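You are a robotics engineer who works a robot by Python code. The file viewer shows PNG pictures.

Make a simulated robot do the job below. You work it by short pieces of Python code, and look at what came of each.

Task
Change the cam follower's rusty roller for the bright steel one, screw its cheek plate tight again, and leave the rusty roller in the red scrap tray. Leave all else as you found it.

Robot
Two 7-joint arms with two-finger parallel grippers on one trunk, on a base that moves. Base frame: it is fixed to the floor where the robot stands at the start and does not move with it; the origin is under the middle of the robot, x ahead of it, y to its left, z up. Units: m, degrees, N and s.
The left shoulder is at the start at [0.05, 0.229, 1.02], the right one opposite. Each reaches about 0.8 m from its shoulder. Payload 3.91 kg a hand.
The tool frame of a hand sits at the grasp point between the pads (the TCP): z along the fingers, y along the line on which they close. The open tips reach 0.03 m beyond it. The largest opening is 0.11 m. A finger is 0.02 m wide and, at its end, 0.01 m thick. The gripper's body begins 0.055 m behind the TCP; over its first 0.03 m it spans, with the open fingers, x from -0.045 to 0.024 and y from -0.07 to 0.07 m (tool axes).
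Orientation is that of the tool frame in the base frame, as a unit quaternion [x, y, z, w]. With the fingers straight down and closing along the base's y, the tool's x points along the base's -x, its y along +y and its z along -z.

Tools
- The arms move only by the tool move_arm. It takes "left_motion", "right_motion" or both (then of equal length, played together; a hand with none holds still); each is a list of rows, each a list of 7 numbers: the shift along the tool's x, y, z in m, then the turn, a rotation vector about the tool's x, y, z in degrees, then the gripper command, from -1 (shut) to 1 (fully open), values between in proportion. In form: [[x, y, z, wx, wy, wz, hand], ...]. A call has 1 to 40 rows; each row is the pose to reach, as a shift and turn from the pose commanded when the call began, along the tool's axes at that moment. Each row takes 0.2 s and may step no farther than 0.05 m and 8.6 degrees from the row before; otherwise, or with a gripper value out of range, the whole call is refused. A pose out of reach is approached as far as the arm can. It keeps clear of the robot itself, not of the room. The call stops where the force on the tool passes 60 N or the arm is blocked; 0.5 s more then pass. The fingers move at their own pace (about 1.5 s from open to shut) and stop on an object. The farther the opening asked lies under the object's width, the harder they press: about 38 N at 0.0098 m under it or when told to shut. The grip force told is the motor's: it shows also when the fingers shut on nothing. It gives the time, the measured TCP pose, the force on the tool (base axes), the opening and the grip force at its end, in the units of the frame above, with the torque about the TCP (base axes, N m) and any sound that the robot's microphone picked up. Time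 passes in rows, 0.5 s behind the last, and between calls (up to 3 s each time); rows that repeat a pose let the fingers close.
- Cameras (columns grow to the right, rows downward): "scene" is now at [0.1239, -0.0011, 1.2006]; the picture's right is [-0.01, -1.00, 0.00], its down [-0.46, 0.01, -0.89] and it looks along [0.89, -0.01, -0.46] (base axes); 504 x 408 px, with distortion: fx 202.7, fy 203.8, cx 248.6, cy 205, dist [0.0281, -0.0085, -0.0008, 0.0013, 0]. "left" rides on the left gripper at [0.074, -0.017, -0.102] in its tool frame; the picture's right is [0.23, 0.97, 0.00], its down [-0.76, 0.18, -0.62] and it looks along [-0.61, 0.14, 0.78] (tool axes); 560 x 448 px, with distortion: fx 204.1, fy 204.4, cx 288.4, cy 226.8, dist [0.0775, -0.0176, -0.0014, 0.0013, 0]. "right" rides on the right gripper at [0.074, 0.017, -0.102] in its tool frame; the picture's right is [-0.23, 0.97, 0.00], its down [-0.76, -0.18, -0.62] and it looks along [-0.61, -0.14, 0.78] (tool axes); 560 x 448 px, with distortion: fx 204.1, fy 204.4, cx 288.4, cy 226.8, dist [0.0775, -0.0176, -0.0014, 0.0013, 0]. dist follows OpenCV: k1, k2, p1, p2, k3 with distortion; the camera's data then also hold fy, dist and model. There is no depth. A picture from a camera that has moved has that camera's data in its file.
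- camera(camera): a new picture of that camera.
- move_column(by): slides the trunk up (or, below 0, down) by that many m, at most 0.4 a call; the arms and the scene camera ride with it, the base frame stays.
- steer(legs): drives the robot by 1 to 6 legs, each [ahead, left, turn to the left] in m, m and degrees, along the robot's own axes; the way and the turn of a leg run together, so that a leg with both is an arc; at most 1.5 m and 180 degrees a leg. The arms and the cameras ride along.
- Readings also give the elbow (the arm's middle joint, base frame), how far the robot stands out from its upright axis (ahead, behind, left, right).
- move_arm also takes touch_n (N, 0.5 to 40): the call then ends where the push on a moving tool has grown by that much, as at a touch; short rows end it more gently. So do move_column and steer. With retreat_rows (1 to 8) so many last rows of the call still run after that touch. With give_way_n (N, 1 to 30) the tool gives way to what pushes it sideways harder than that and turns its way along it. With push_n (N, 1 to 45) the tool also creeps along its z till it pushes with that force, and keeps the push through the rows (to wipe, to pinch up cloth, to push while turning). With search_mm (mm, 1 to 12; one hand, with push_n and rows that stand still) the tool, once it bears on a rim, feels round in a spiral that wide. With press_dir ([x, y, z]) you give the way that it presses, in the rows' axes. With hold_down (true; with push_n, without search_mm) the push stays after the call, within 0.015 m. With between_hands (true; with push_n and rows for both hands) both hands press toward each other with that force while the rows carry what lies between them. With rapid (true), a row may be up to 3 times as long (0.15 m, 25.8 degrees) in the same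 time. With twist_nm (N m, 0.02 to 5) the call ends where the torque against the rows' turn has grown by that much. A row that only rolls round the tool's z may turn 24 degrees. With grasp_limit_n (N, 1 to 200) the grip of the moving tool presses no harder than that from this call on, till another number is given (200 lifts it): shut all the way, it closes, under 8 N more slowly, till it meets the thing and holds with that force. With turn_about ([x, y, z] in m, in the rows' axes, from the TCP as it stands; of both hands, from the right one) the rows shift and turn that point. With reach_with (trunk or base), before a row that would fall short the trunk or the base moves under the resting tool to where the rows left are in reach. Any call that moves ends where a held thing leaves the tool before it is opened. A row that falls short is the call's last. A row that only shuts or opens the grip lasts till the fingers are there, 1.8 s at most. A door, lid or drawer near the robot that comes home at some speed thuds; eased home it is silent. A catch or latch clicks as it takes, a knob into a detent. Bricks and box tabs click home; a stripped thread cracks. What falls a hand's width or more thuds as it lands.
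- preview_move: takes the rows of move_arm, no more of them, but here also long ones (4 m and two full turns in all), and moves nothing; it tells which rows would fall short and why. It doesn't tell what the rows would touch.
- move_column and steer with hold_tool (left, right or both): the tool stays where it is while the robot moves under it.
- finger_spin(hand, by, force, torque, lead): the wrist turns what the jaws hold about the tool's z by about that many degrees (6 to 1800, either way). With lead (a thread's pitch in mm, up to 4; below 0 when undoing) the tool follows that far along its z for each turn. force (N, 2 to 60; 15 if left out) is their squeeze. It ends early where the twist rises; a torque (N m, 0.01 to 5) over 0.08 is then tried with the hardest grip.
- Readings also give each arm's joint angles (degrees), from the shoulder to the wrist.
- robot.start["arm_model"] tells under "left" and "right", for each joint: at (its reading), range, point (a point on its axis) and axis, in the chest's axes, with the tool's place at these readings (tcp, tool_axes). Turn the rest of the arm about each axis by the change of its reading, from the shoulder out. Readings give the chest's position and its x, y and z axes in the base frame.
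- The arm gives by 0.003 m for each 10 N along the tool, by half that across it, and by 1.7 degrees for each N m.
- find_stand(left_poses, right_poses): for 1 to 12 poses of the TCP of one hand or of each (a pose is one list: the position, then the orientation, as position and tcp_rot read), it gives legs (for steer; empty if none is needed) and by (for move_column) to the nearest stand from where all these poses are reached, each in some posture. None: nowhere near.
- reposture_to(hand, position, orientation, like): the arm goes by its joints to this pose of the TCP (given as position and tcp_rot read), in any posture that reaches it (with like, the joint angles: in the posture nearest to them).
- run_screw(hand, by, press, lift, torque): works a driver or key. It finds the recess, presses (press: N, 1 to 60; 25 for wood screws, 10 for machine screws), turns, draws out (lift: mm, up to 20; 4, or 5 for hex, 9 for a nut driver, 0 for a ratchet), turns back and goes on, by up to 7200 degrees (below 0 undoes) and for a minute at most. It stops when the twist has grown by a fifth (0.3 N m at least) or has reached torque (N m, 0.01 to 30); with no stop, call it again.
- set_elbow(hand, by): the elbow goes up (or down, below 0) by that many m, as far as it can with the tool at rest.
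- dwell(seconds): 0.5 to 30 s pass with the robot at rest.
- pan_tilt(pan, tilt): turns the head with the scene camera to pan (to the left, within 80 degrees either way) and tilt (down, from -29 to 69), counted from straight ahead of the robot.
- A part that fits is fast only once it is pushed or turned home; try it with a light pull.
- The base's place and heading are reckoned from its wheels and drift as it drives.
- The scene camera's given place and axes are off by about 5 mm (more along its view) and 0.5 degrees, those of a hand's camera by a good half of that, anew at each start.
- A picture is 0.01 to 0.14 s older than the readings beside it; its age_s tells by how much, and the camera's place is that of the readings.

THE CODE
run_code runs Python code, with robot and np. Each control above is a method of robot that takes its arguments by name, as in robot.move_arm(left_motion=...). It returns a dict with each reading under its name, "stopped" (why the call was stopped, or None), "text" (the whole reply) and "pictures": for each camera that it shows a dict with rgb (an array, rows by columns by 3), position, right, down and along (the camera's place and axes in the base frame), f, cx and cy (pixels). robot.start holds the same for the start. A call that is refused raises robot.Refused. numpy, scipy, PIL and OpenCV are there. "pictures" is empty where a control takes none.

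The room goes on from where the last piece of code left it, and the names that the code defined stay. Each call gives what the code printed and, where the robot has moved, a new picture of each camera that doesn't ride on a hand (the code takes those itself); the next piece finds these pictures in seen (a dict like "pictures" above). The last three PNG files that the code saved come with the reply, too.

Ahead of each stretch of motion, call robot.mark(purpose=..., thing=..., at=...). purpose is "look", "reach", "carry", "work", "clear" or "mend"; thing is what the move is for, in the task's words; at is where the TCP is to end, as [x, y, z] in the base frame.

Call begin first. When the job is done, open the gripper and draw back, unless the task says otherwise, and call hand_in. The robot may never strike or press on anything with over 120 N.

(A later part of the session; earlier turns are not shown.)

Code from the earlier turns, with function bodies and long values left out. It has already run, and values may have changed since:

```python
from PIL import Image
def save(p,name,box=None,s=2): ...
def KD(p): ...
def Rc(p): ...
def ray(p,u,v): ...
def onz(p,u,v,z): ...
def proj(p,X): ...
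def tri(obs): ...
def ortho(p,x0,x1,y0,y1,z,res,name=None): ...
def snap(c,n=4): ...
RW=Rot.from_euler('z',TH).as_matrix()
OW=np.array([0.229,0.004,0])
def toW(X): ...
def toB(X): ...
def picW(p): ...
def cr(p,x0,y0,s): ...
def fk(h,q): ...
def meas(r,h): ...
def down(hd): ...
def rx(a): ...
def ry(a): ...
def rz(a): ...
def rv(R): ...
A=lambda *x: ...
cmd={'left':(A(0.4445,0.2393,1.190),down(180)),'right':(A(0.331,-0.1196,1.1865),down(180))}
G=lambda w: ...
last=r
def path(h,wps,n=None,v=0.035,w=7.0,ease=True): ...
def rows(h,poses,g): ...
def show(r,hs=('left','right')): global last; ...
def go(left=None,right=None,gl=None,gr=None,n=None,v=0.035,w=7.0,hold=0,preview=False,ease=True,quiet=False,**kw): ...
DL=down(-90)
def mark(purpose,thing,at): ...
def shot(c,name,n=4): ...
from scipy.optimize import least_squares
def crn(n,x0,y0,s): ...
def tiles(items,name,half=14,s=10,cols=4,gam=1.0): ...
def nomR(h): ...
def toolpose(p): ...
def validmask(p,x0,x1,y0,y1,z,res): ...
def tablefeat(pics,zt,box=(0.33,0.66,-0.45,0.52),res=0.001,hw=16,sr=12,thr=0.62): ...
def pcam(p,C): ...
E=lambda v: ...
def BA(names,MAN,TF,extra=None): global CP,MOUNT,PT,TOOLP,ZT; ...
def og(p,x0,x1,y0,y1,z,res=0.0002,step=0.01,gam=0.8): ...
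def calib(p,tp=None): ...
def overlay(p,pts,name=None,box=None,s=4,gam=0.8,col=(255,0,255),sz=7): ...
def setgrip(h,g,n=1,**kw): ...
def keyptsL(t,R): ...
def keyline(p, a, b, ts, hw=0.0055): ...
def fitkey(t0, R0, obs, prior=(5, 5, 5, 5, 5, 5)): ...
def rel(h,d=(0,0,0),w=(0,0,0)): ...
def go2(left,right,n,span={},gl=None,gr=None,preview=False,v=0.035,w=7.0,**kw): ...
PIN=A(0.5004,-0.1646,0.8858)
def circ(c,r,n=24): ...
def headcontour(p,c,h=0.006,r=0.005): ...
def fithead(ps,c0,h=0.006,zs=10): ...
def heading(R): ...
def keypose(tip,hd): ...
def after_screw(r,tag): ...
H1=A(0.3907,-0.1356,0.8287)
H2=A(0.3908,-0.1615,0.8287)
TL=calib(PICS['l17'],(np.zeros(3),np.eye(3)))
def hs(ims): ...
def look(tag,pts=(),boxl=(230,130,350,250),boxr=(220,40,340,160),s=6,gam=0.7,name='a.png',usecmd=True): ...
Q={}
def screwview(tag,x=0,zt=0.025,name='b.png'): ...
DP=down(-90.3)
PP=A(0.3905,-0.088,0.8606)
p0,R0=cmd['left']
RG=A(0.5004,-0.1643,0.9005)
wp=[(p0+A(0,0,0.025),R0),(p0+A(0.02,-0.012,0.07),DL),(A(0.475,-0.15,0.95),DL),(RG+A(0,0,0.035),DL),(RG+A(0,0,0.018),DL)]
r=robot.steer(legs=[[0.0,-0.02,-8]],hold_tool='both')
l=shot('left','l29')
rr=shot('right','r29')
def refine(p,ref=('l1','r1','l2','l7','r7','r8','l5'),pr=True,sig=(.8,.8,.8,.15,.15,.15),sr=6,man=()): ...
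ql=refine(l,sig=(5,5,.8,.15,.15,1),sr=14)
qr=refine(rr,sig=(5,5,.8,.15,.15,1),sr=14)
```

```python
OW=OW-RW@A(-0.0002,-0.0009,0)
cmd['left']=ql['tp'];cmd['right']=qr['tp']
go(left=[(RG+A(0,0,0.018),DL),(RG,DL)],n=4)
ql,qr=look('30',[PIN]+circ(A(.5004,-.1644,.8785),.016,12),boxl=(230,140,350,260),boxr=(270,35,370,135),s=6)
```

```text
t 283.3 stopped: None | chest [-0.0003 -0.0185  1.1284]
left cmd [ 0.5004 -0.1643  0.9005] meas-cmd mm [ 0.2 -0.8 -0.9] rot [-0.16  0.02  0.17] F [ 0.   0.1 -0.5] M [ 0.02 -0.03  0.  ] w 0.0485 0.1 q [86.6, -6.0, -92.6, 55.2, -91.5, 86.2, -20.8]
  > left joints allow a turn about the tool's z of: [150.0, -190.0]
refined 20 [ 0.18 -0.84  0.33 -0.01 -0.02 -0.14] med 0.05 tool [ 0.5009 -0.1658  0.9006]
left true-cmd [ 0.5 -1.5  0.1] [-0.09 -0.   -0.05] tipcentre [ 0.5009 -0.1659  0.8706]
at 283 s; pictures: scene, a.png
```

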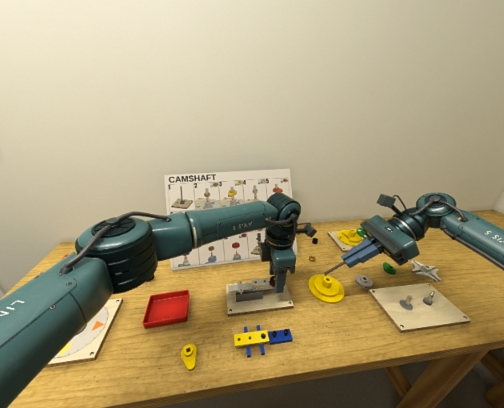

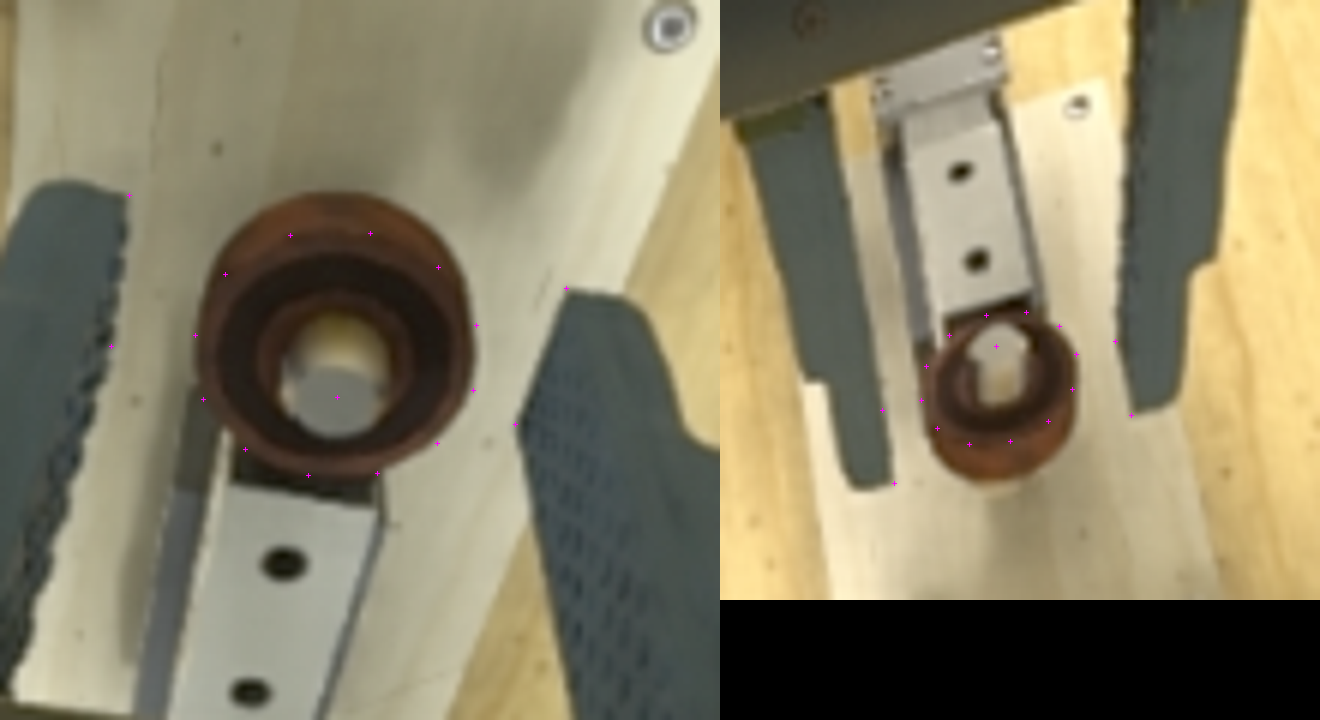

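```python
cmd['left']=ql['tp'];p0,R0=cmd['left']
setgrip('left',-1,grasp_limit_n=25)
assert 0.028<last['left_gripper_width']<0.035
TR=A(0.491,0.115,0.855);D180=down(-180)
mark('carry','rusty roller',TR)
r=go(left=[(p0+A(0,0,0.024),R0)],n=5,touch_n=14,gl=-1)
assert not r['stopped']
go(left=[(p0+A(0,0.012,0.045),down(-96)),(A(0.495,-0.02,0.955),down(-135)),(TR+A(0,-0.012,0.06),down(-174)),(TR+A(0,0,0.012),D180)],gl=-1)
ql,qr=look('31',[PIN,A(.491,.115,.822)],boxl=(170,80,400,270),boxr=(270,35,370,135),s=4)
```

```text
t 284.4 stopped: None | chest [-0.0002 -0.0186  1.1284]
left cmd [ 0.5009 -0.1658  0.9006] meas-cmd mm [-0.5  0.8 -1.2] rot [0.09 0.   0.22] F [-0.1  0.  -0.3] M [0.02 0.02 0.01] w 0.031 21.8 q [86.6, -6.0, -92.6, 55.2, -91.5, 86.2, -20.8]
  > left joints allow a turn about the tool's z of: [150.0, -190.0]
t 285.8 stopped: None | chest [-0.0003 -0.0186  1.1284]
left cmd [ 0.5009 -0.1658  0.9246] meas-cmd mm [-0.7  1.6  0.7] rot [0.09 0.   0.22] F [-0.3  0.1 -1.5] M [-0.01  0.01 -0.01] w 0.031 21.6 q [89.0, -5.6, -91.3, 56.0, -90.2, 88.4, -20.5]
  > left joints allow a turn about the tool's z of: [150.0, -190.0]
t 289.4 stopped: None | chest [-0.0002 -0.0185  1.1284]
left cmd [0.491 0.115 0.867] meas-cmd mm [-0.8  1.8 -1.3] rot [0.16 0.32 0.3 ] F [-0.3  0.1 -1.4] M [-0.02 -0.02  0.  ] w 0.031 22.5 q [82.2, 44.8, -93.0, 99.2, -96.8, 82.8, -116.9]
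  > left joints allow a turn about the tool's z of: [50.0, -290.0]
refined 16 [ 0.02  0.65 -1.    0.03  0.1  -0.07] med 0.07 tool [0.4903 0.1159 0.8654]
left true-cmd [-0.7  0.9 -1.6] [0.16 0.24 0.11] tipcentre [0.4902 0.1159 0.8354]
at 289 s; pictures: scene, a.png
```

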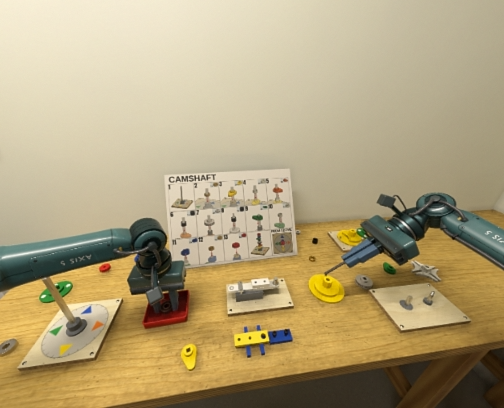

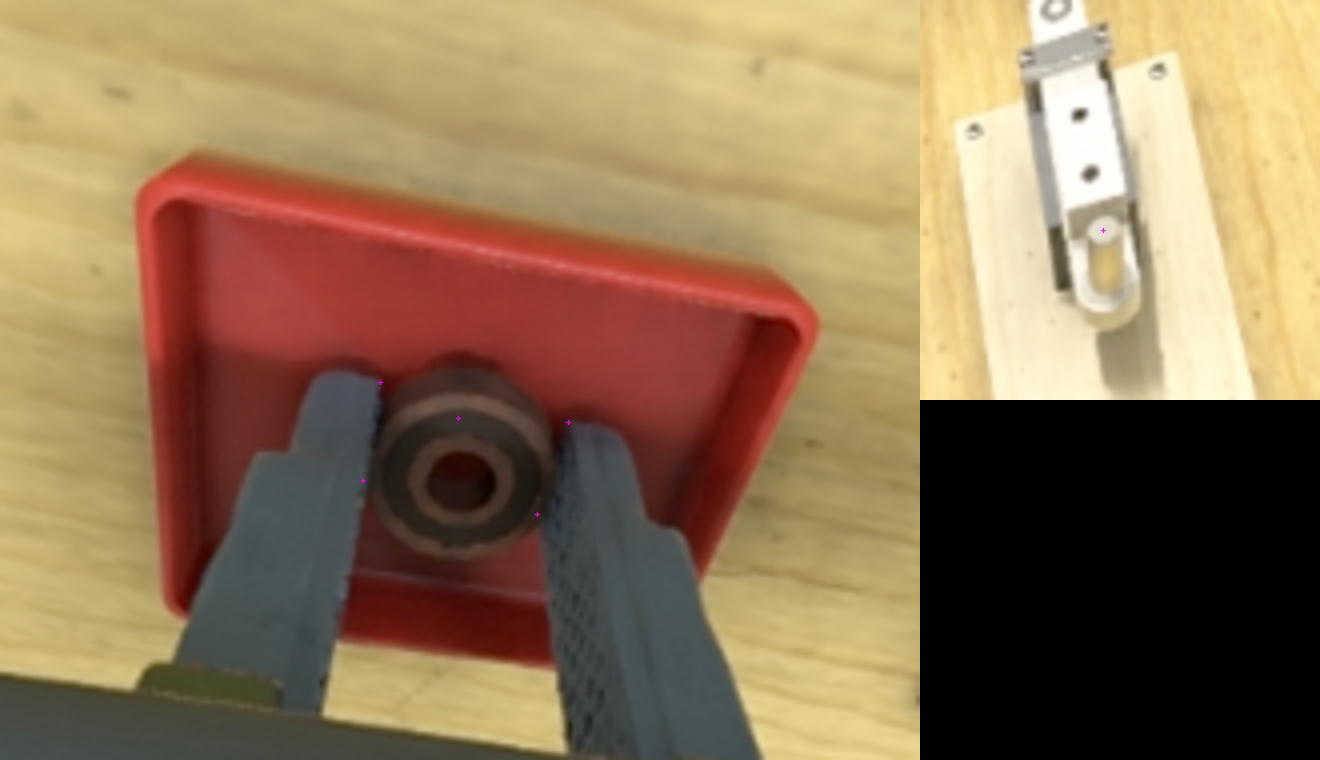

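```python
cmd['left']=ql['tp']
r=go(left=[(TR+A(0,0,-0.004),D180)],n=5,touch_n=3,gl=-1)
p0,R0=cmd['left']
mark('clear','rusty roller',p0+A(0,0,0.05))
setgrip('left',G(0.046))
ST=A(0.4525,0.4395,0.853)
wp=[(p0+A(0,0,0.04),R0),(A(0.40,0.17,0.95),D180),(A(0.36,0.31,0.96),D180),(A(0.41,0.44,0.94),D180),(ST+A(0,0,0.028),D180)]
ps=path('left',wp,16);print('shaft clearance',min(np.hypot(max(0.473-p[0]-0.05,0),max(abs(p[1]-0.311)-0.075,0)) for p,_ in ps))
pv=robot.preview_move(left_motion=rows('left',ps,0))['text'];print(pv);assert 'every row' in pv
mark('reach','bright steel roller',ST)
go(left=wp,n=17,gl=G(0.05))
ql,qr=look('32',circ(A(0.4525,0.4395,0.830),.016,12),boxl=(170,80,400,270),boxr=(250,0,370,135),s=4)
```

```text
(cmd of left is uncertain; planned end [0.491 0.115 0.851] )
t 291.1 stopped: stopped in row 5 (left hand): the force on the tool changed by as much as was asked; the commanded pose now lies on the row's line, as far along as the tool got | chest [-0.0003 -0.0186  1.1284]
left cmd [0.4904 0.1163 0.8555] meas-cmd mm [0. 0. 0.] rot [0. 0. 0.] F [ 0.1 -0.1  0.8] M [-0.01  0.01  0.  ] w 0.031 22.5 q [81.2, 44.5, -93.4, 98.9, -97.9, 81.6, -116.6]
  > left joints allow a turn about the tool's z of: [50.0, -290.0]
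  > stopped in row 5 (left hand): the force on the tool changed by as much as was asked; the commanded pose now lies on the row's line, as far along as the tool got
t 291.6 stopped: None | chest [-0.0002 -0.0186  1.1284]
left cmd [0.4904 0.1163 0.8555] meas-cmd mm [0. 0. 0.] rot [0. 0. 0.] F [-0.7 -1.2  0. ] M [-0.04  0.03  0.01] w 0.0459 0.2 q [81.2, 44.4, -93.4, 98.9, -97.9, 81.6, -116.6]
  > left joints allow a turn about the tool's z of: [50.0, -290.0]
shaft clearance 0.04630568376682956
every row is in reach
t 295.5 stopped: None | chest [-0.0004 -0.0186  1.1284]
left cmd [0.4525 0.4395 0.881 ] meas-cmd mm [ 1.8 -0.8 -0.7] rot [-0.13 -0.1  -0.17] F [-0.9  0.4  0.9] M [-0.02  0.01  0.03] w 0.0499 0.1 q [77.0, 85.7, -86.7, 93.3, -91.4, 80.3, -164.8]
  > left joints allow a turn about the tool's z of: [0.0, -330.0]
refined 11 [ 1.98 -0.9  -0.35 -0.04  0.02 -0.23] med 0.06 tool [0.4555 0.438  0.8805]
left true-cmd [ 3.  -1.5 -0.5] [-0.15 -0.06 -0.36] tipcentre [0.4556 0.4379 0.8505]
at 296 s; pictures: scene, a.png
```

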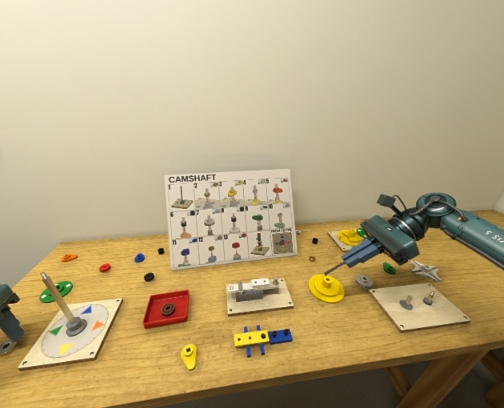

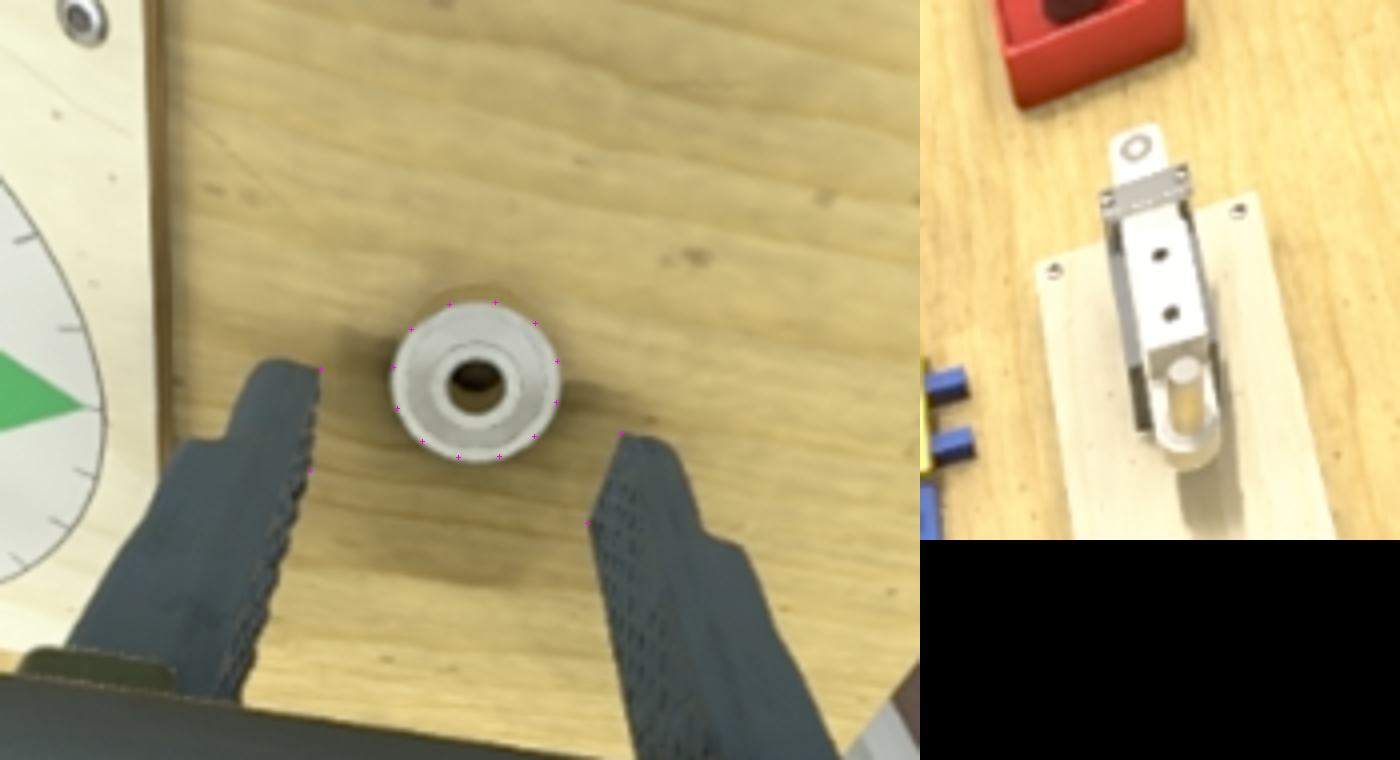

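```python
cmd['left']=ql['tp'];c=onz(ql,170+476.5/4-.5,80+383/4-.5,0.8305);print(c)
go(left=[(A(c[0],c[1],0.866),D180),(A(c[0],c[1],0.8535),D180)],n=4,gl=G(0.044))
setgrip('left',-1,grasp_limit_n=30)
ql,qr=look('33',circ(A(0.4525,0.4395,0.830),.016,12),boxl=(230,140,350,260),boxr=(250,0,370,135),s=6)
```

```text
[0.4518 0.4394 0.8305]
t 296.7 stopped: None | chest [-0.0002 -0.0185  1.1284]
left cmd [0.4518 0.4394 0.8535] meas-cmd mm [-1.1  2.9  0.2] rot [-0.26 -0.19  0.3 ] F [0.2 0.  0.6] M [-0.01  0.03  0.02] w 0.0439 0.0 q [74.0, 85.4, -88.4, 92.5, -91.9, 75.5, -164.5]
  > left joints allow a turn about the tool's z of: [0.0, -330.0]
t 297.7 stopped: None | chest [-0.0002 -0.0186  1.1284]
left cmd [0.4518 0.4394 0.8535] meas-cmd mm [-1.1  3.   0.2] rot [-0.15 -0.21  0.3 ] F [-0.3  0.4  0.1] M [ 0.03 -0.01  0.01] w 0.0309 28.1 q [74.0, 85.4, -88.4, 92.5, -91.9, 75.5, -164.5]
  > left joints allow a turn about the tool's z of: [0.0, -330.0]
refined 7 [ 0.57 -0.28 -0.72 -0.01 -0.01 -0.06] med 0.06 tool [0.4518 0.4408 0.8528]
left true-cmd [ 0.1  1.4 -0.7] [-0.1  -0.16  0.14] tipcentre [0.4519 0.4407 0.8228]
at 298 s; pictures: scene, a.png
```

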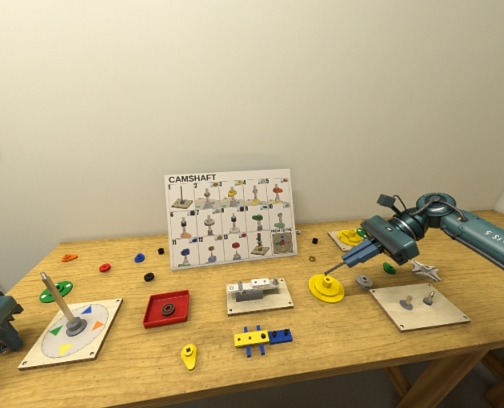

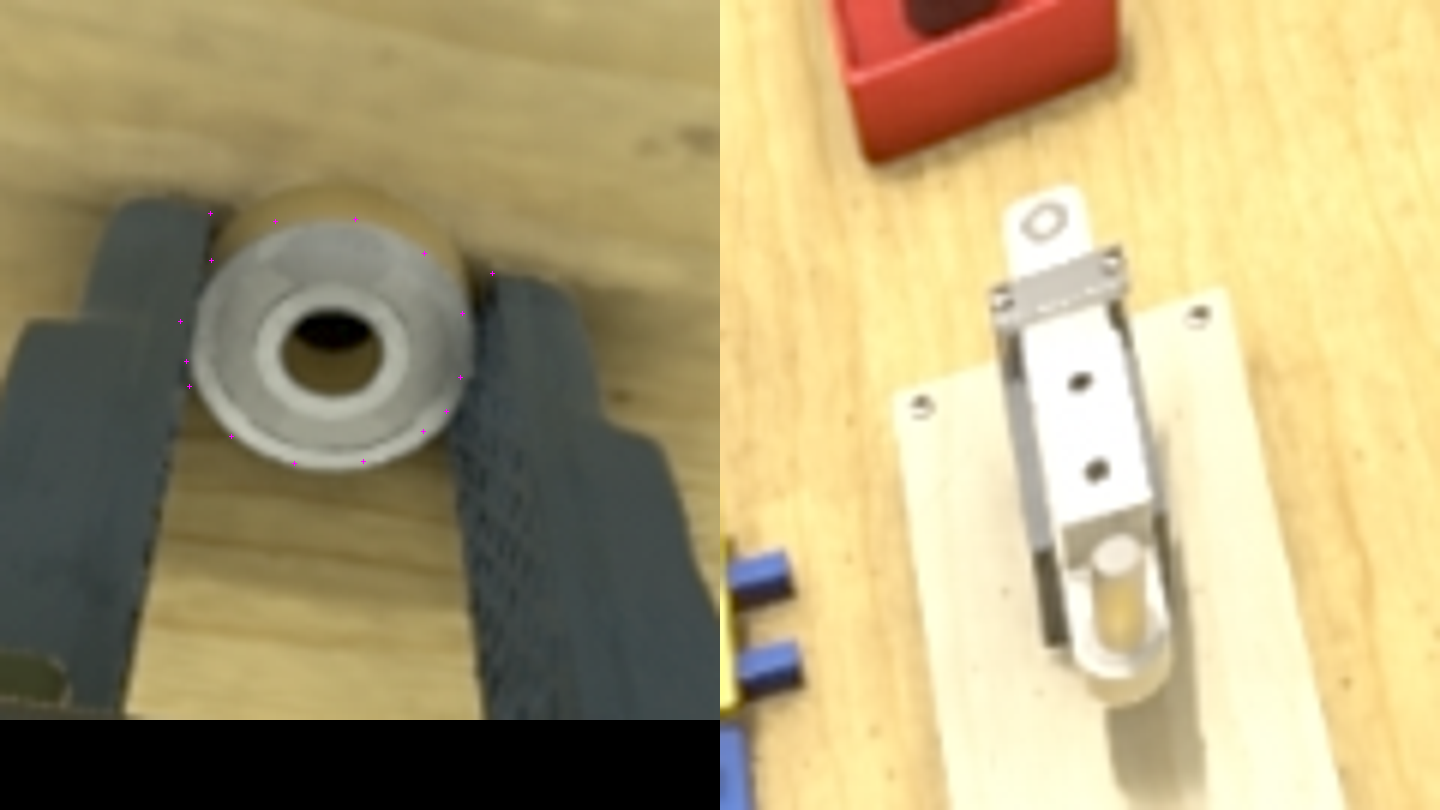

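```python
RC=onz(TL,230+332.5/6-.5,140+350.5/6-.5,0.0226);print('roller centre in tool',RC)
cmd['left']=ql['tp'];p0,R0=cmd['left']
tg=A(0.5004,-0.1644,0.9225)-DL@A(RC[0],RC[1],0)
mark('carry','bright steel roller',RG)
wp=[(p0+A(0,0,0.03),R0),(A(0.41,0.44,0.94),down(-176)),(A(0.355,0.31,0.96),down(-165)),(A(0.39,0.14,0.965),down(-140)),(A(0.47,-0.08,0.96),down(-102)),(tg+A(0,0.003,0.022),DL),(tg,DL)]
go(left=wp,gl=-1,v=0.036)
ql,qr=look('34',[PIN],boxl=(230,140,350,260),boxr=(280,50,350,130),s=8)
t,R=ql['tp'];print('pin in tool',R.T@(A(0.5004,-0.1645,0.8853)-t))
```

```text
roller centre in tool [-0.0002 -0.0002  0.0226]
t 303.1 stopped: None | chest [-0.0001 -0.0188  1.1282]
left cmd [ 0.5002 -0.1646  0.9225] meas-cmd mm [-0.6  0.3 -3.1] rot [0.25 0.05 0.01] F [-0.6 -0.7 -1. ] M [ 0.04  0.01 -0.02] w 0.031 27.6 q [85.7, -5.9, -86.6, 55.9, -95.6, 91.1, -20.6]
  > left joints allow a turn about the tool's z of: [150.0, -190.0]
refined 24 [-0.38 -0.18 -0.77  0.1   0.1  -0.13] med 0.07 tool [ 0.4989 -0.1652  0.9196]
left true-cmd [-1.2 -0.6 -2.9] [ 0.27  0.18 -0.12] tipcentre [ 0.4988 -0.1651  0.8896]
pin in tool [-0.0006 -0.0016  0.0343]
at 303 s; pictures: scene, a.png
```

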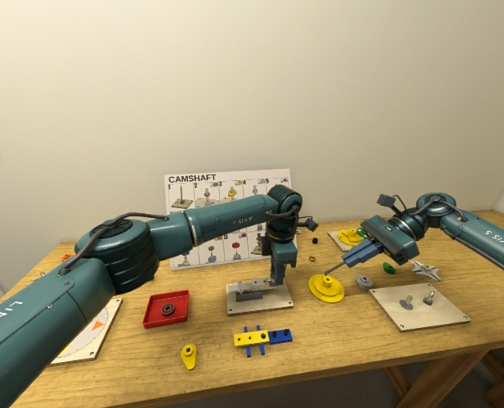

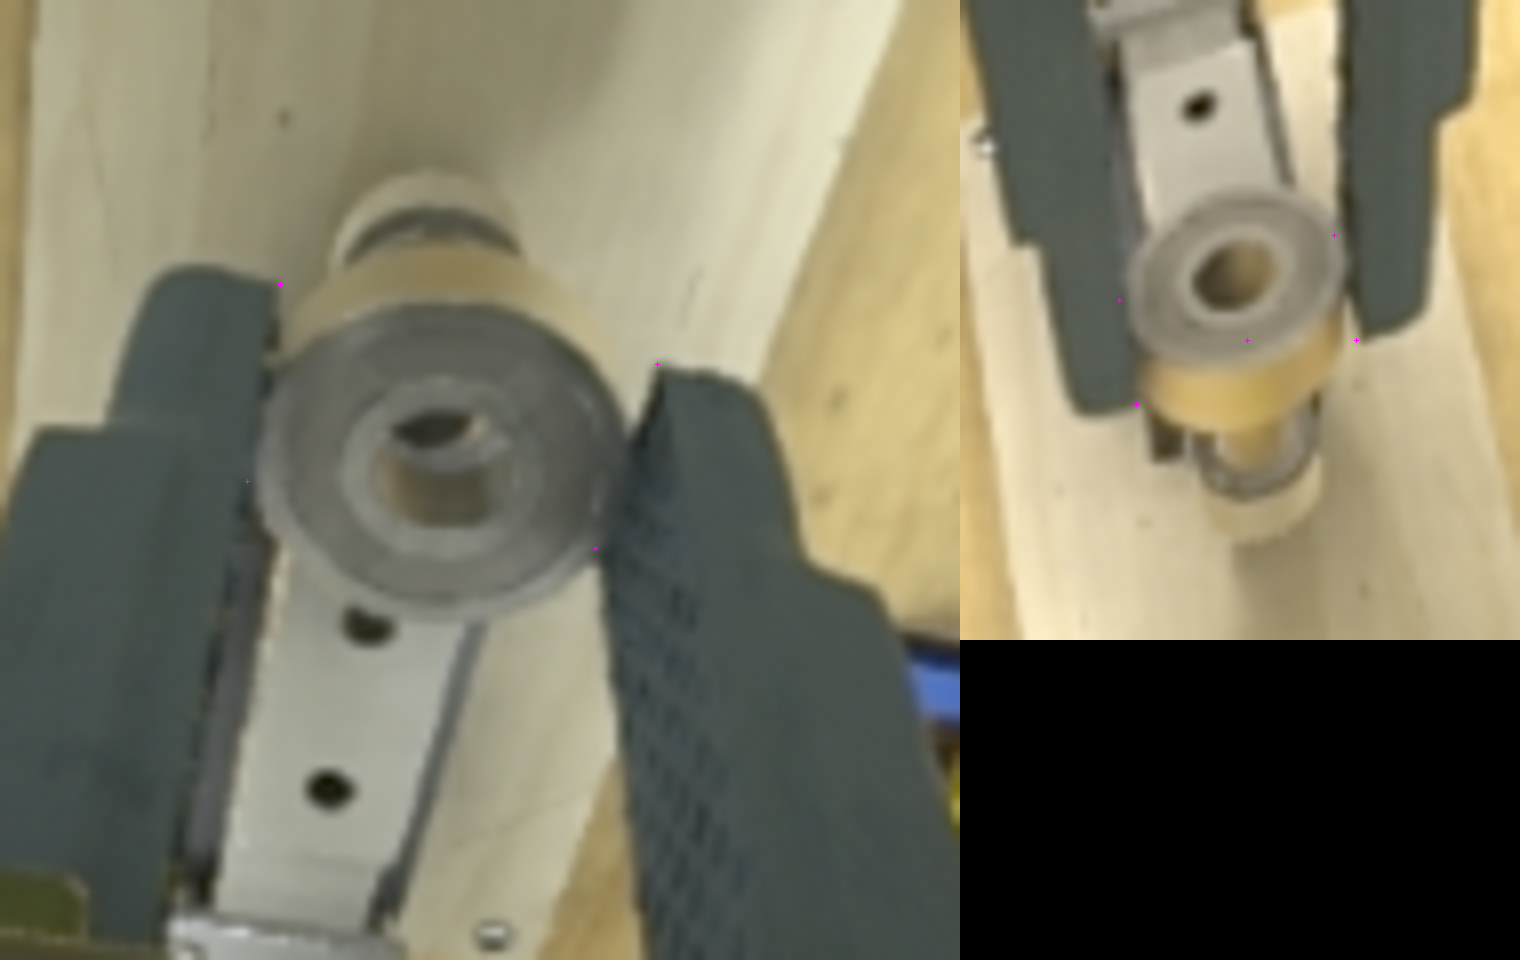

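```python
cmd['left']=ql['tp'];p0,R0=cmd['left']
q=A(0.5002,-0.1648,0)
r=go(left=[(q+A(0,0,0.919),DL),(q+A(0,0,0.915),DL),(q+A(0,0,0.8985),DL)],n=10,touch_n=6,gl=-1)
ql,qr=look('35',[PIN]+circ(A(.5004,-.1644,.8785),.016,12),boxl=(230,140,350,260),boxr=(280,50,350,130),s=7,usecmd=False)
```

```text
t 305.4 stopped: None | chest [-0.0003 -0.0186  1.1283]
left cmd [ 0.5002 -0.1648  0.8985] meas-cmd mm [-0.2  0.5  2.8] rot [-0.28 -0.21 -0.08] F [-0.  -0.4  1.5] M [-0.02  0.01 -0.03] w 0.031 28.0 q [84.0, -5.5, -87.5, 56.1, -96.8, 88.9, -20.6]
  > left joints allow a turn about the tool's z of: [150.0, -190.0]
refined 22 [-0.1  -0.76 -0.27 -0.03 -0.08 -0.08] med 0.06 tool [ 0.5003 -0.1651  0.9017]
left true-cmd [ 0.1 -0.3  3.2] [-0.29 -0.25 -0.11] tipcentre [ 0.5004 -0.1653  0.8717]
at 305 s; pictures: scene, a.png
```

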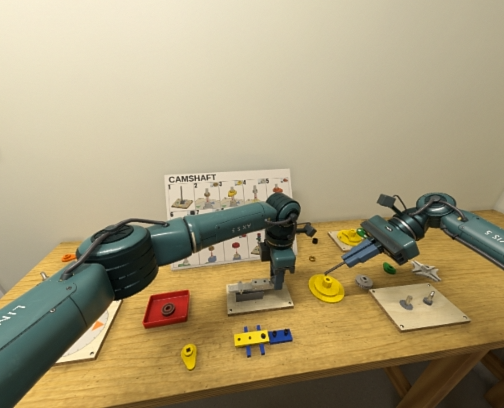

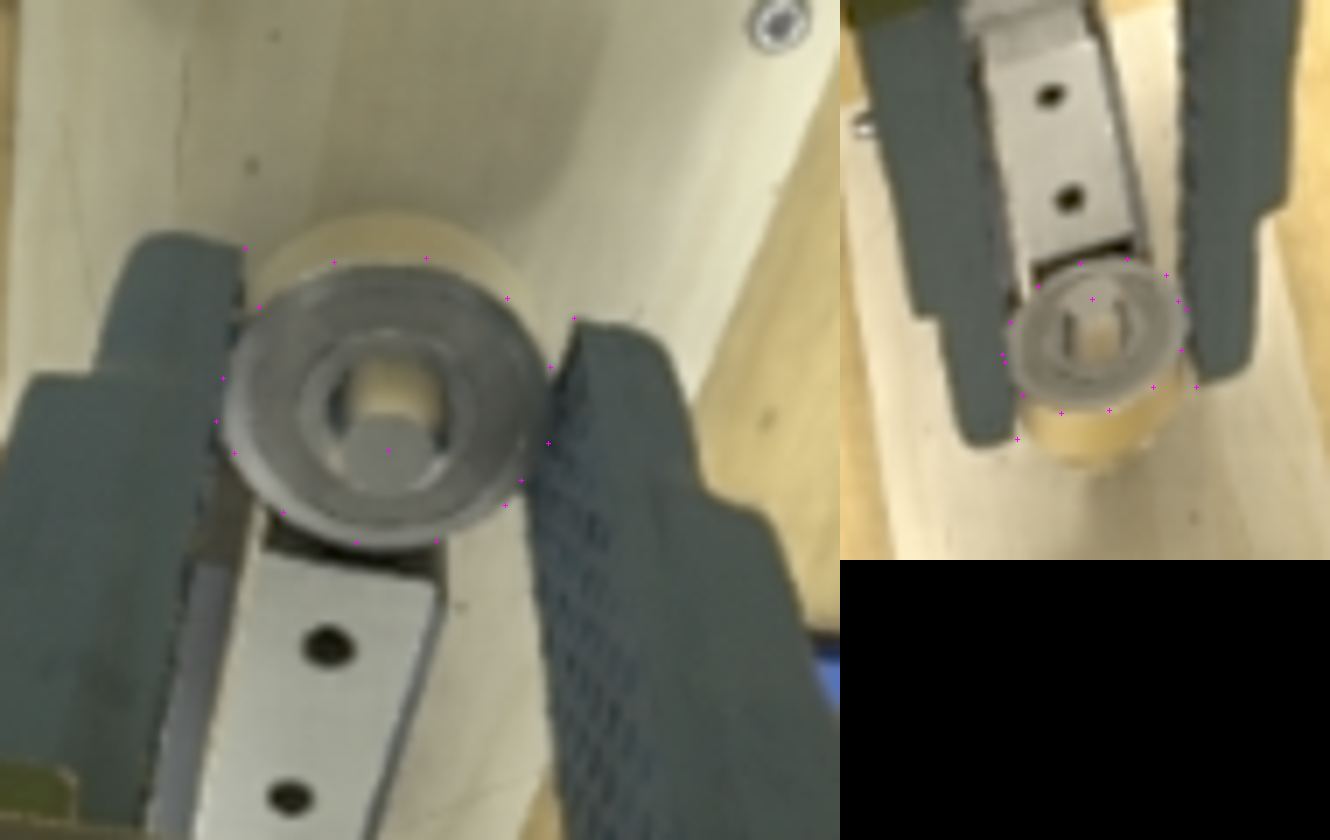

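```python
TH2=onz(ql,230+329.5/7-.5,140+647/7-.5,0.8796);TH1=onz(ql,230+290/7-.5,140+799/7-.5,0.8796);print('threads',TH1,TH2)
print(tri([(ql,230+329.5/7-.5,140+647/7-.5),(qr,280+(1071-840)/7-.5,50+199/7-.5)]),tri([(ql,230+290/7-.5,140+799/7-.5),(qr,280+(1051-840)/7-.5,50+95.5/7-.5)]))
tp=ql['tp']
r=go(left=[rel('left',(0,0,0.002))],n=2,touch_n=4,gl=-1)
cmd['left']=(tp[0]+A(0,0,-0.001 if r['stopped'] else -0.0025),tp[1]);p0,R0=cmd['left']
mark('clear','bright steel roller',p0+A(0,0,0.03))
setgrip('left',G(0.044))
PG2=A(0.3906,-0.0888,0.8603)
mark('reach','cheek plate',PG2)
go(left=[(p0+A(0,0,0.028),DL),(A(0.47,-0.145,0.942),DL),(PG2+A(0.008,-0.004,0.05),DL),(PG2+A(0,0,0.017),DL)],n=9,gl=G(0.040))
ql,qr=look('36',[PIN,H1,H2],boxl=(230,20,370,250),boxr=(225,35,345,175),s=5)
```

```text
threads [ 0.5008 -0.1111  0.8796] [ 0.5006 -0.1351  0.8796]
(array([ 0.5007, -0.1351,  0.8795]), [0.0001, 0.0001]) (array([ 0.5008, -0.1106,  0.8791]), [0.0001, 0.0001])
  (cmd of left is uncertain; planned end [ 0.5002 -0.1648  0.8965] )
t 306.5 stopped: stopped in row 2 (left hand): the force on the tool changed by as much as was asked; the commanded pose now lies on the row's line, as far along as the tool got | chest [-0.0003 -0.0186  1.1282]
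left cmd [ 0.4999 -0.1643  0.9013] meas-cmd mm [0. 0. 0.] rot [0. 0. 0.] F [-0.2  0.9  0.2] M [-0.01  0.    0.  ] w 0.031 27.6 q [84.0, -5.5, -87.5, 56.2, -96.7, 88.9, -20.6]
  > left joints allow a turn about the tool's z of: [150.0, -190.0]
  > stopped in row 2 (left hand): the force on the tool changed by as much as was asked; the commanded pose now lies on the row's line, as far along as the tool got
t 307.1 stopped: None | chest [-0.0002 -0.0186  1.1282]
left cmd [ 0.5003 -0.1651  0.9007] meas-cmd mm [-0.4  1.   0.5] rot [0.02 0.04 0.04] F [ 0.4 -0.4  0.6] M [ 0.01 -0.02 -0.02] w 0.0437 0.1 q [84.0, -5.5, -87.5, 56.2, -96.7, 88.9, -20.6]
  > left joints allow a turn about the tool's z of: [150.0, -190.0]
t 309.4 stopped: None | chest [-0.0003 -0.0186  1.1283]
left cmd [ 0.3906 -0.0888  0.8773] meas-cmd mm [-1.9  0.9  1.8] rot [0.28 0.21 0.08] F [-0.1  0.4  0.2] M [-0.   -0.01  0.01] w 0.0397 0.0 q [80.3, 13.5, -90.2, 98.6, -99.4, 89.3, 3.0]
  > left joints allow a turn about the tool's z of: [170.0, -180.0]
few features
left true-cmd [-1.2  0.6  1.6] [ 0.21  0.13 -0.  ] tipcentre [ 0.3893 -0.0881  0.8489]
at 309 s; pictures: scene, a.png
```

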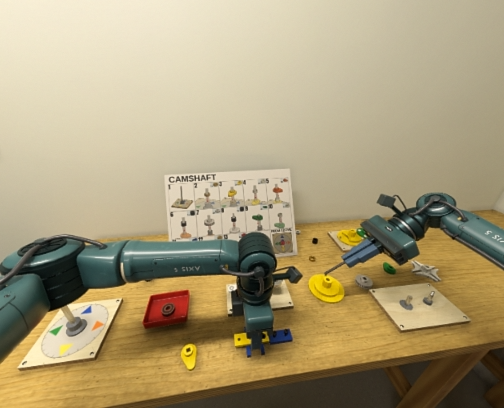

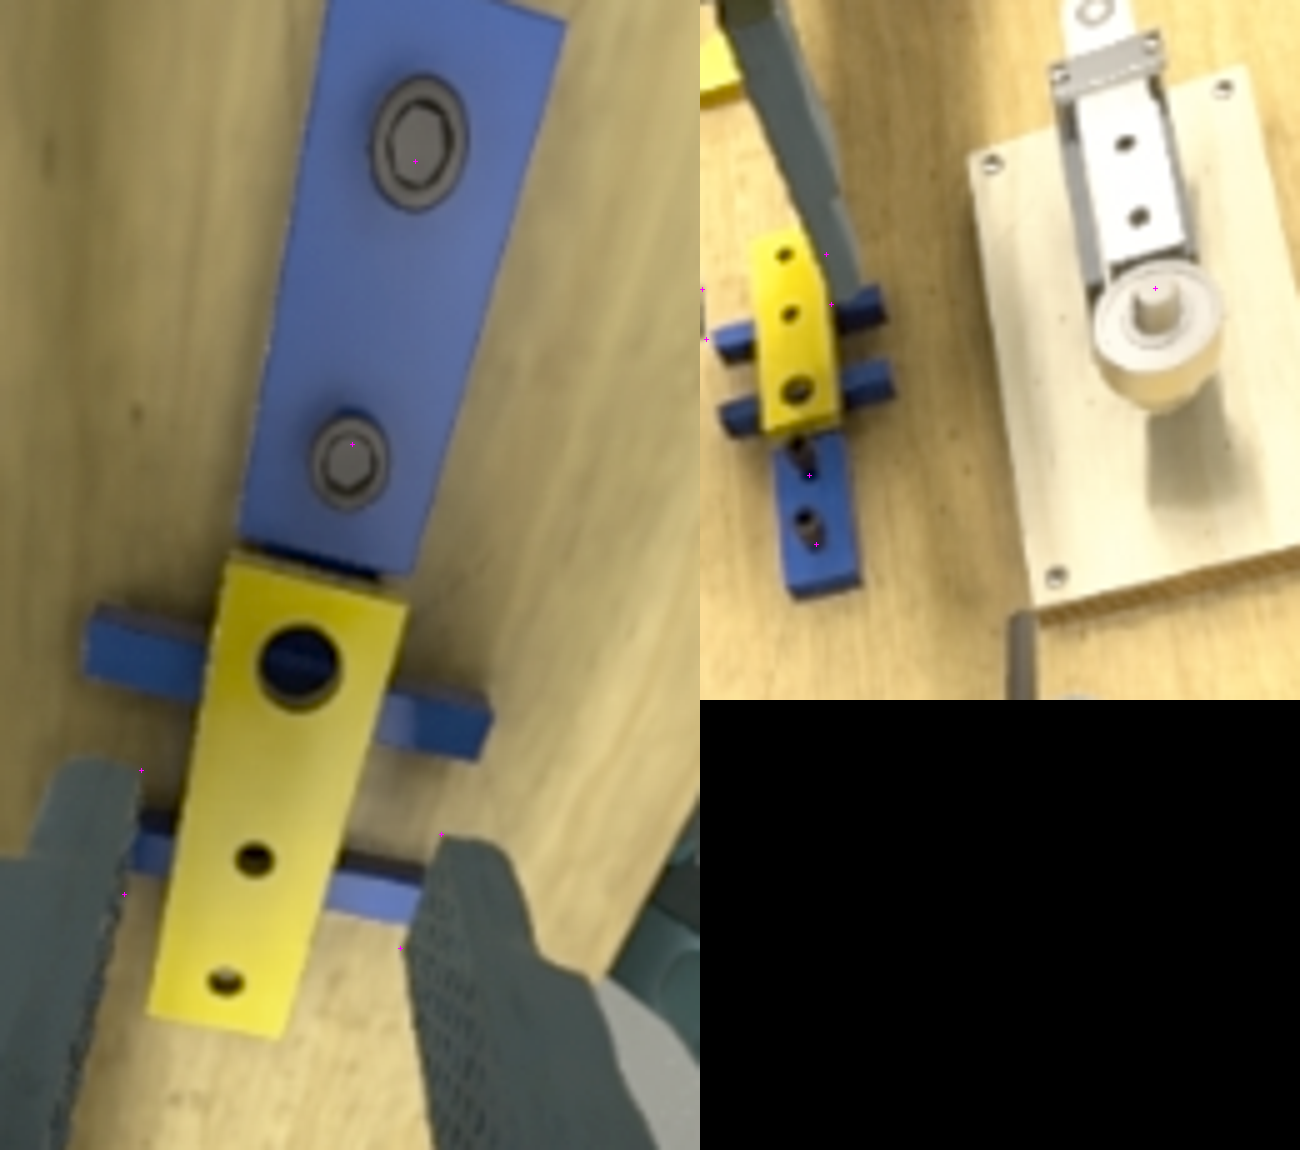

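```python
def pk(p,x0,y0,s,off=0): return lambda u,v:(p,x0+(u-off+.5)/s-.5,y0+(v+.5)/s-.5)
a=pk(ql,230,20,5);b=pk(qr,225,35,5,700)
print(tri([a(300,668),b(798,389)]),tri([a(226,981),b(785,254)]),tri([a(419,144),b(805,518)]),tri([a(349,463),b(798,444)]))
hb=onz(*a(300,668),0.8345);h1=onz(*a(226,981),0.8345);d=hb-h1;hd=np.degrees(np.arctan2(d[1],d[0]));print(hb,h1,hd)
cmd['left']=((ql['tp'][0]+cmd['left'][0])/2,DL)
g=hb-down(hd)@A(0.0218,0,0);g[2]=0.8608
go(left=[(g,down(hd))],n=3,gl=G(0.033))
setgrip('left',-1,grasp_limit_n=25)
assert 0.02<last['left_gripper_width']<0.026
ql,qr=look('37',[PIN],boxl=(230,120,350,250),boxr=(270,35,350,125),s=7,name='b.png')
p0,R0=cmd['left'];tg=A(0.5006,-0.1428,0.9225)
mark('carry','cheek plate',tg-A(0,0,0.012))
go(left=[(p0+A(0,0,0.025),R0),(p0+A(0.015,-0.008,0.07),DP),(A(0.475,-0.135,0.95),DP),(tg+A(0,0,0.014),DP),(tg,DP)],n=10,gl=-1)
ql,qr=look('38',[PIN],boxl=(230,120,350,250),boxr=(270,25,350,125),s=7)
```

```text
(array([ 0.3918, -0.1103,  0.8359]), [0.0004, 0.0004]) (array([ 0.392 , -0.0572,  0.836 ]), [0.0003, 0.0003]) (array([ 0.3921, -0.1623,  0.8413]), [0.0002, 0.0002]) (array([ 0.3919, -0.1355,  0.841 ]), [0.0003, 0.0003])
[ 0.3913 -0.1099  0.8345] [ 0.3916 -0.0563  0.8345] -90.31794254482955
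t 310.3 stopped: None | chest [-0.0002 -0.0185  1.1282]
left cmd [ 0.3914 -0.0881  0.8608] meas-cmd mm [-1.2  2.3  1.6] rot [0.3  0.37 0.4 ] F [ 0.1 -0.2  0. ] M [-0.04 -0.03  0.  ] w 0.0324 0.1 q [78.8, 13.3, -91.5, 97.5, -101.0, 87.7, 2.4]
  > left joints allow a turn about the tool's z of: [170.0, -180.0]
t 311.2 stopped: None | chest [-0.0002 -0.0186  1.1282]
left cmd [ 0.3914 -0.0881  0.8608] meas-cmd mm [-1.2  2.2  1.6] rot [0.3  0.37 0.4 ] F [0.4 0.2 0.2] M [0.02 0.   0.01] w 0.0236 22.4 q [78.8, 13.3, -91.5, 97.5, -101.1, 87.7, 2.4]
  > left joints allow a turn about the tool's z of: [170.0, -180.0]
few features
left true-cmd [-1.   0.9  1.5] [0.19 0.21 0.23] tipcentre [ 0.3903 -0.0871  0.8323]
t 313.7 stopped: None | chest [-0.0003 -0.0185  1.1283]
left cmd [ 0.5006 -0.1428  0.9225] meas-cmd mm [ 1.4  1.7 -0.1] rot [0.28 0.2  0.38] F [0.3 0.  0.3] M [-0.01  0.02  0.02] w 0.0236 21.9 q [86.1, -1.0, -86.7, 61.6, -94.9, 91.5, -19.8]
  > left joints allow a turn about the tool's z of: [150.0, -190.0]
refined 23 [ 0.36  0.45  0.1   0.01 -0.08 -0.1 ] med 0.09 tool [ 0.5016 -0.1414  0.9233]
left true-cmd [1.  1.4 0.8] [0.2  0.08 0.13] tipcentre [ 0.5016 -0.1413  0.8933]
at 314 s; pictures: scene, b.png, a.png
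```

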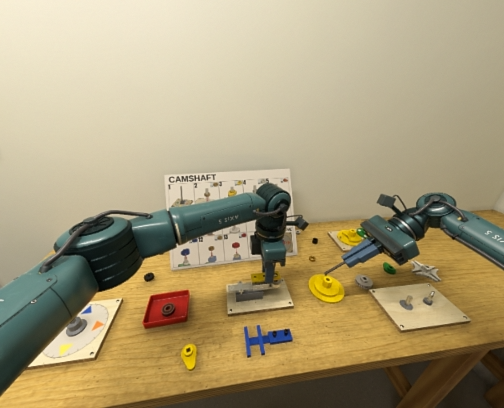

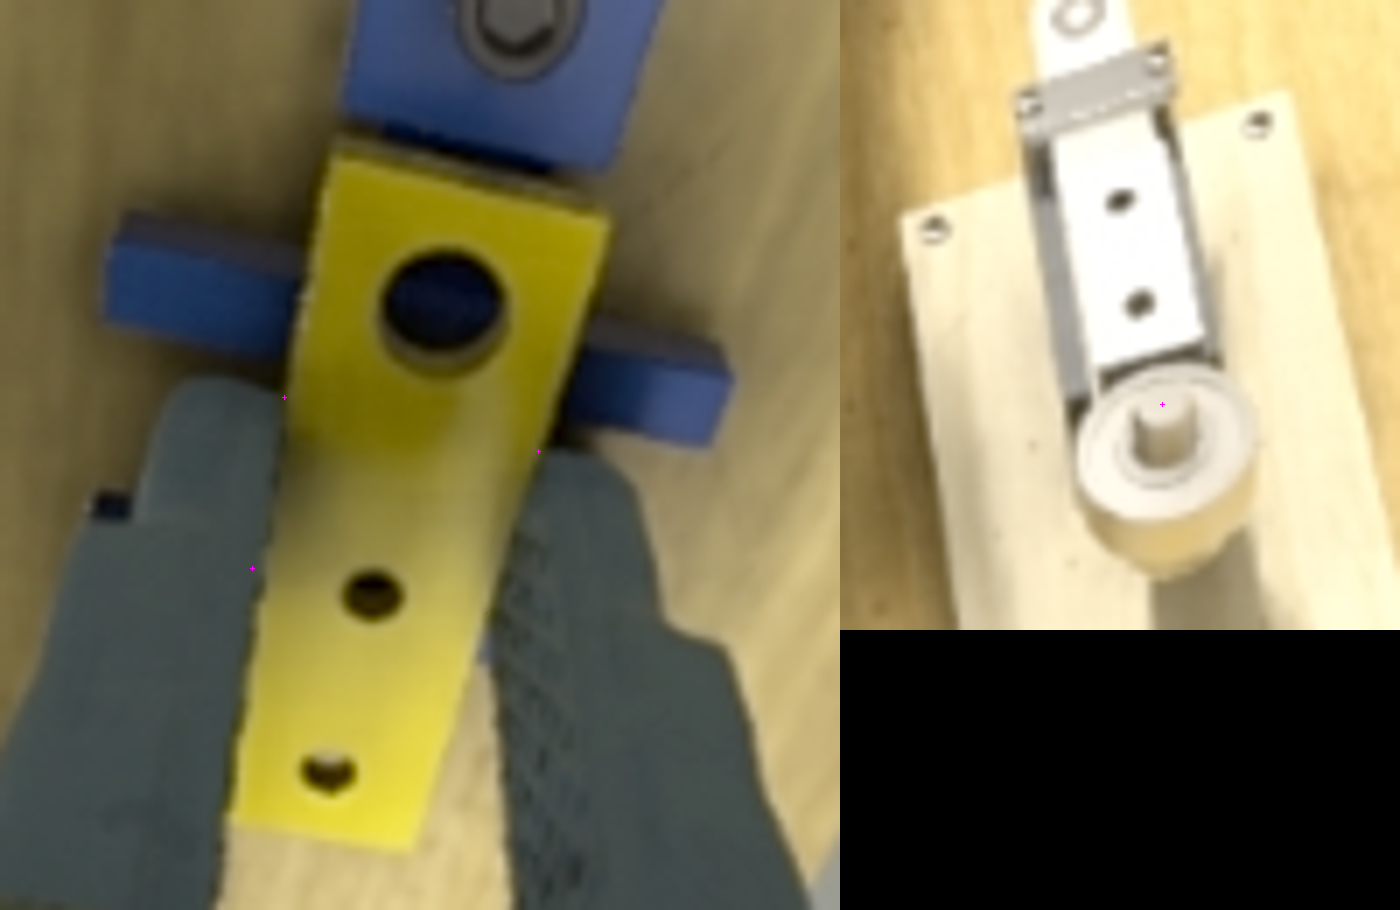

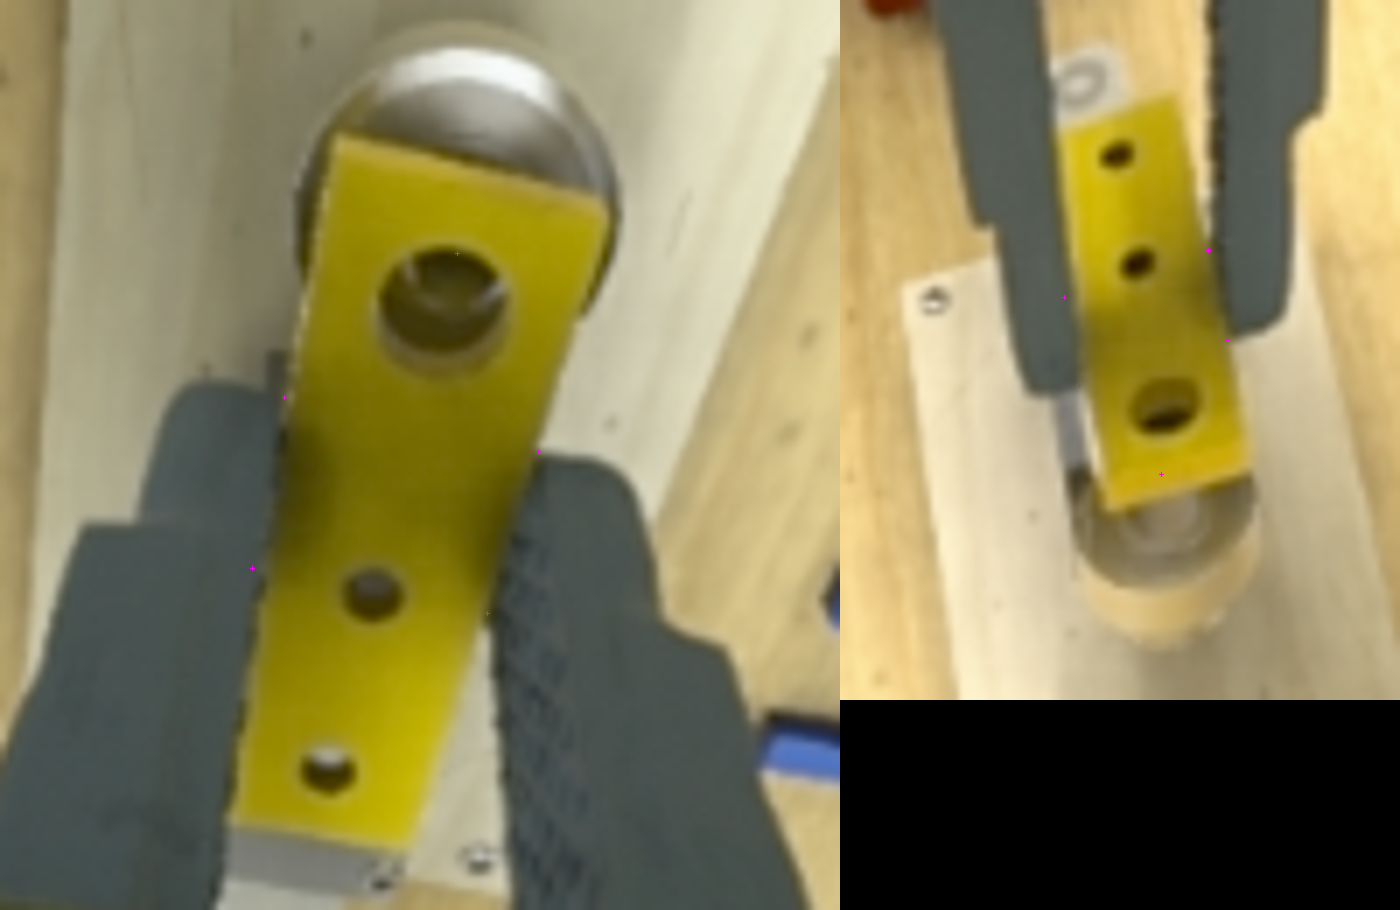

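```python
cmd['left']=ql['tp']
q=A(0.5007,-0.1426,0);Rg=down(-90.35)
r=go(left=[(q+A(0,0,0.9195),Rg),(q+A(0,0,0.915),Rg),(q+A(0,0,0.9075),Rg)],n=9,touch_n=4,gl=-1)
ql,qr=look('39',[PIN]+circ(A(.5007,-.1108,.8846),.0033,8)+circ(A(.5006,-.1347,.8846),.0033,8),boxl=(230,120,350,250),boxr=(270,35,350,125),s=7,usecmd=False)
```

```text
(cmd of left is uncertain; planned end [ 0.5007 -0.1426  0.9075] )
t 315.5 stopped: stopped in row 7 (left hand): the force on the tool changed by as much as was asked; the commanded pose now lies on the row's line, as far along as the tool got | chest [-0.0002 -0.0185  1.1282]
left cmd [ 0.5007 -0.1424  0.915 ] meas-cmd mm [0. 0. 0.] rot [0. 0. 0.] F [-0.1  0.   0.5] M [ 0.04 -0.01 -0.01] w 0.0236 22.4 q [85.3, -1.0, -87.0, 61.6, -95.3, 90.5, -20.2]
  > left joints allow a turn about the tool's z of: [150.0, -190.0]
  > stopped in row 7 (left hand): the force on the tool changed by as much as was asked; the commanded pose now lies on the row's line, as far along as the tool got
refined 24 [ 0.72 -0.86 -0.69 -0.11 -0.1  -0.11] med 0.06 tool [ 0.5009 -0.1431  0.915 ]
left true-cmd [ 0.1 -0.7  0. ] [-0.07 -0.06 -0.06] tipcentre [ 0.5007 -0.1432  0.885 ]
at 316 s; pictures: scene, a.png
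```

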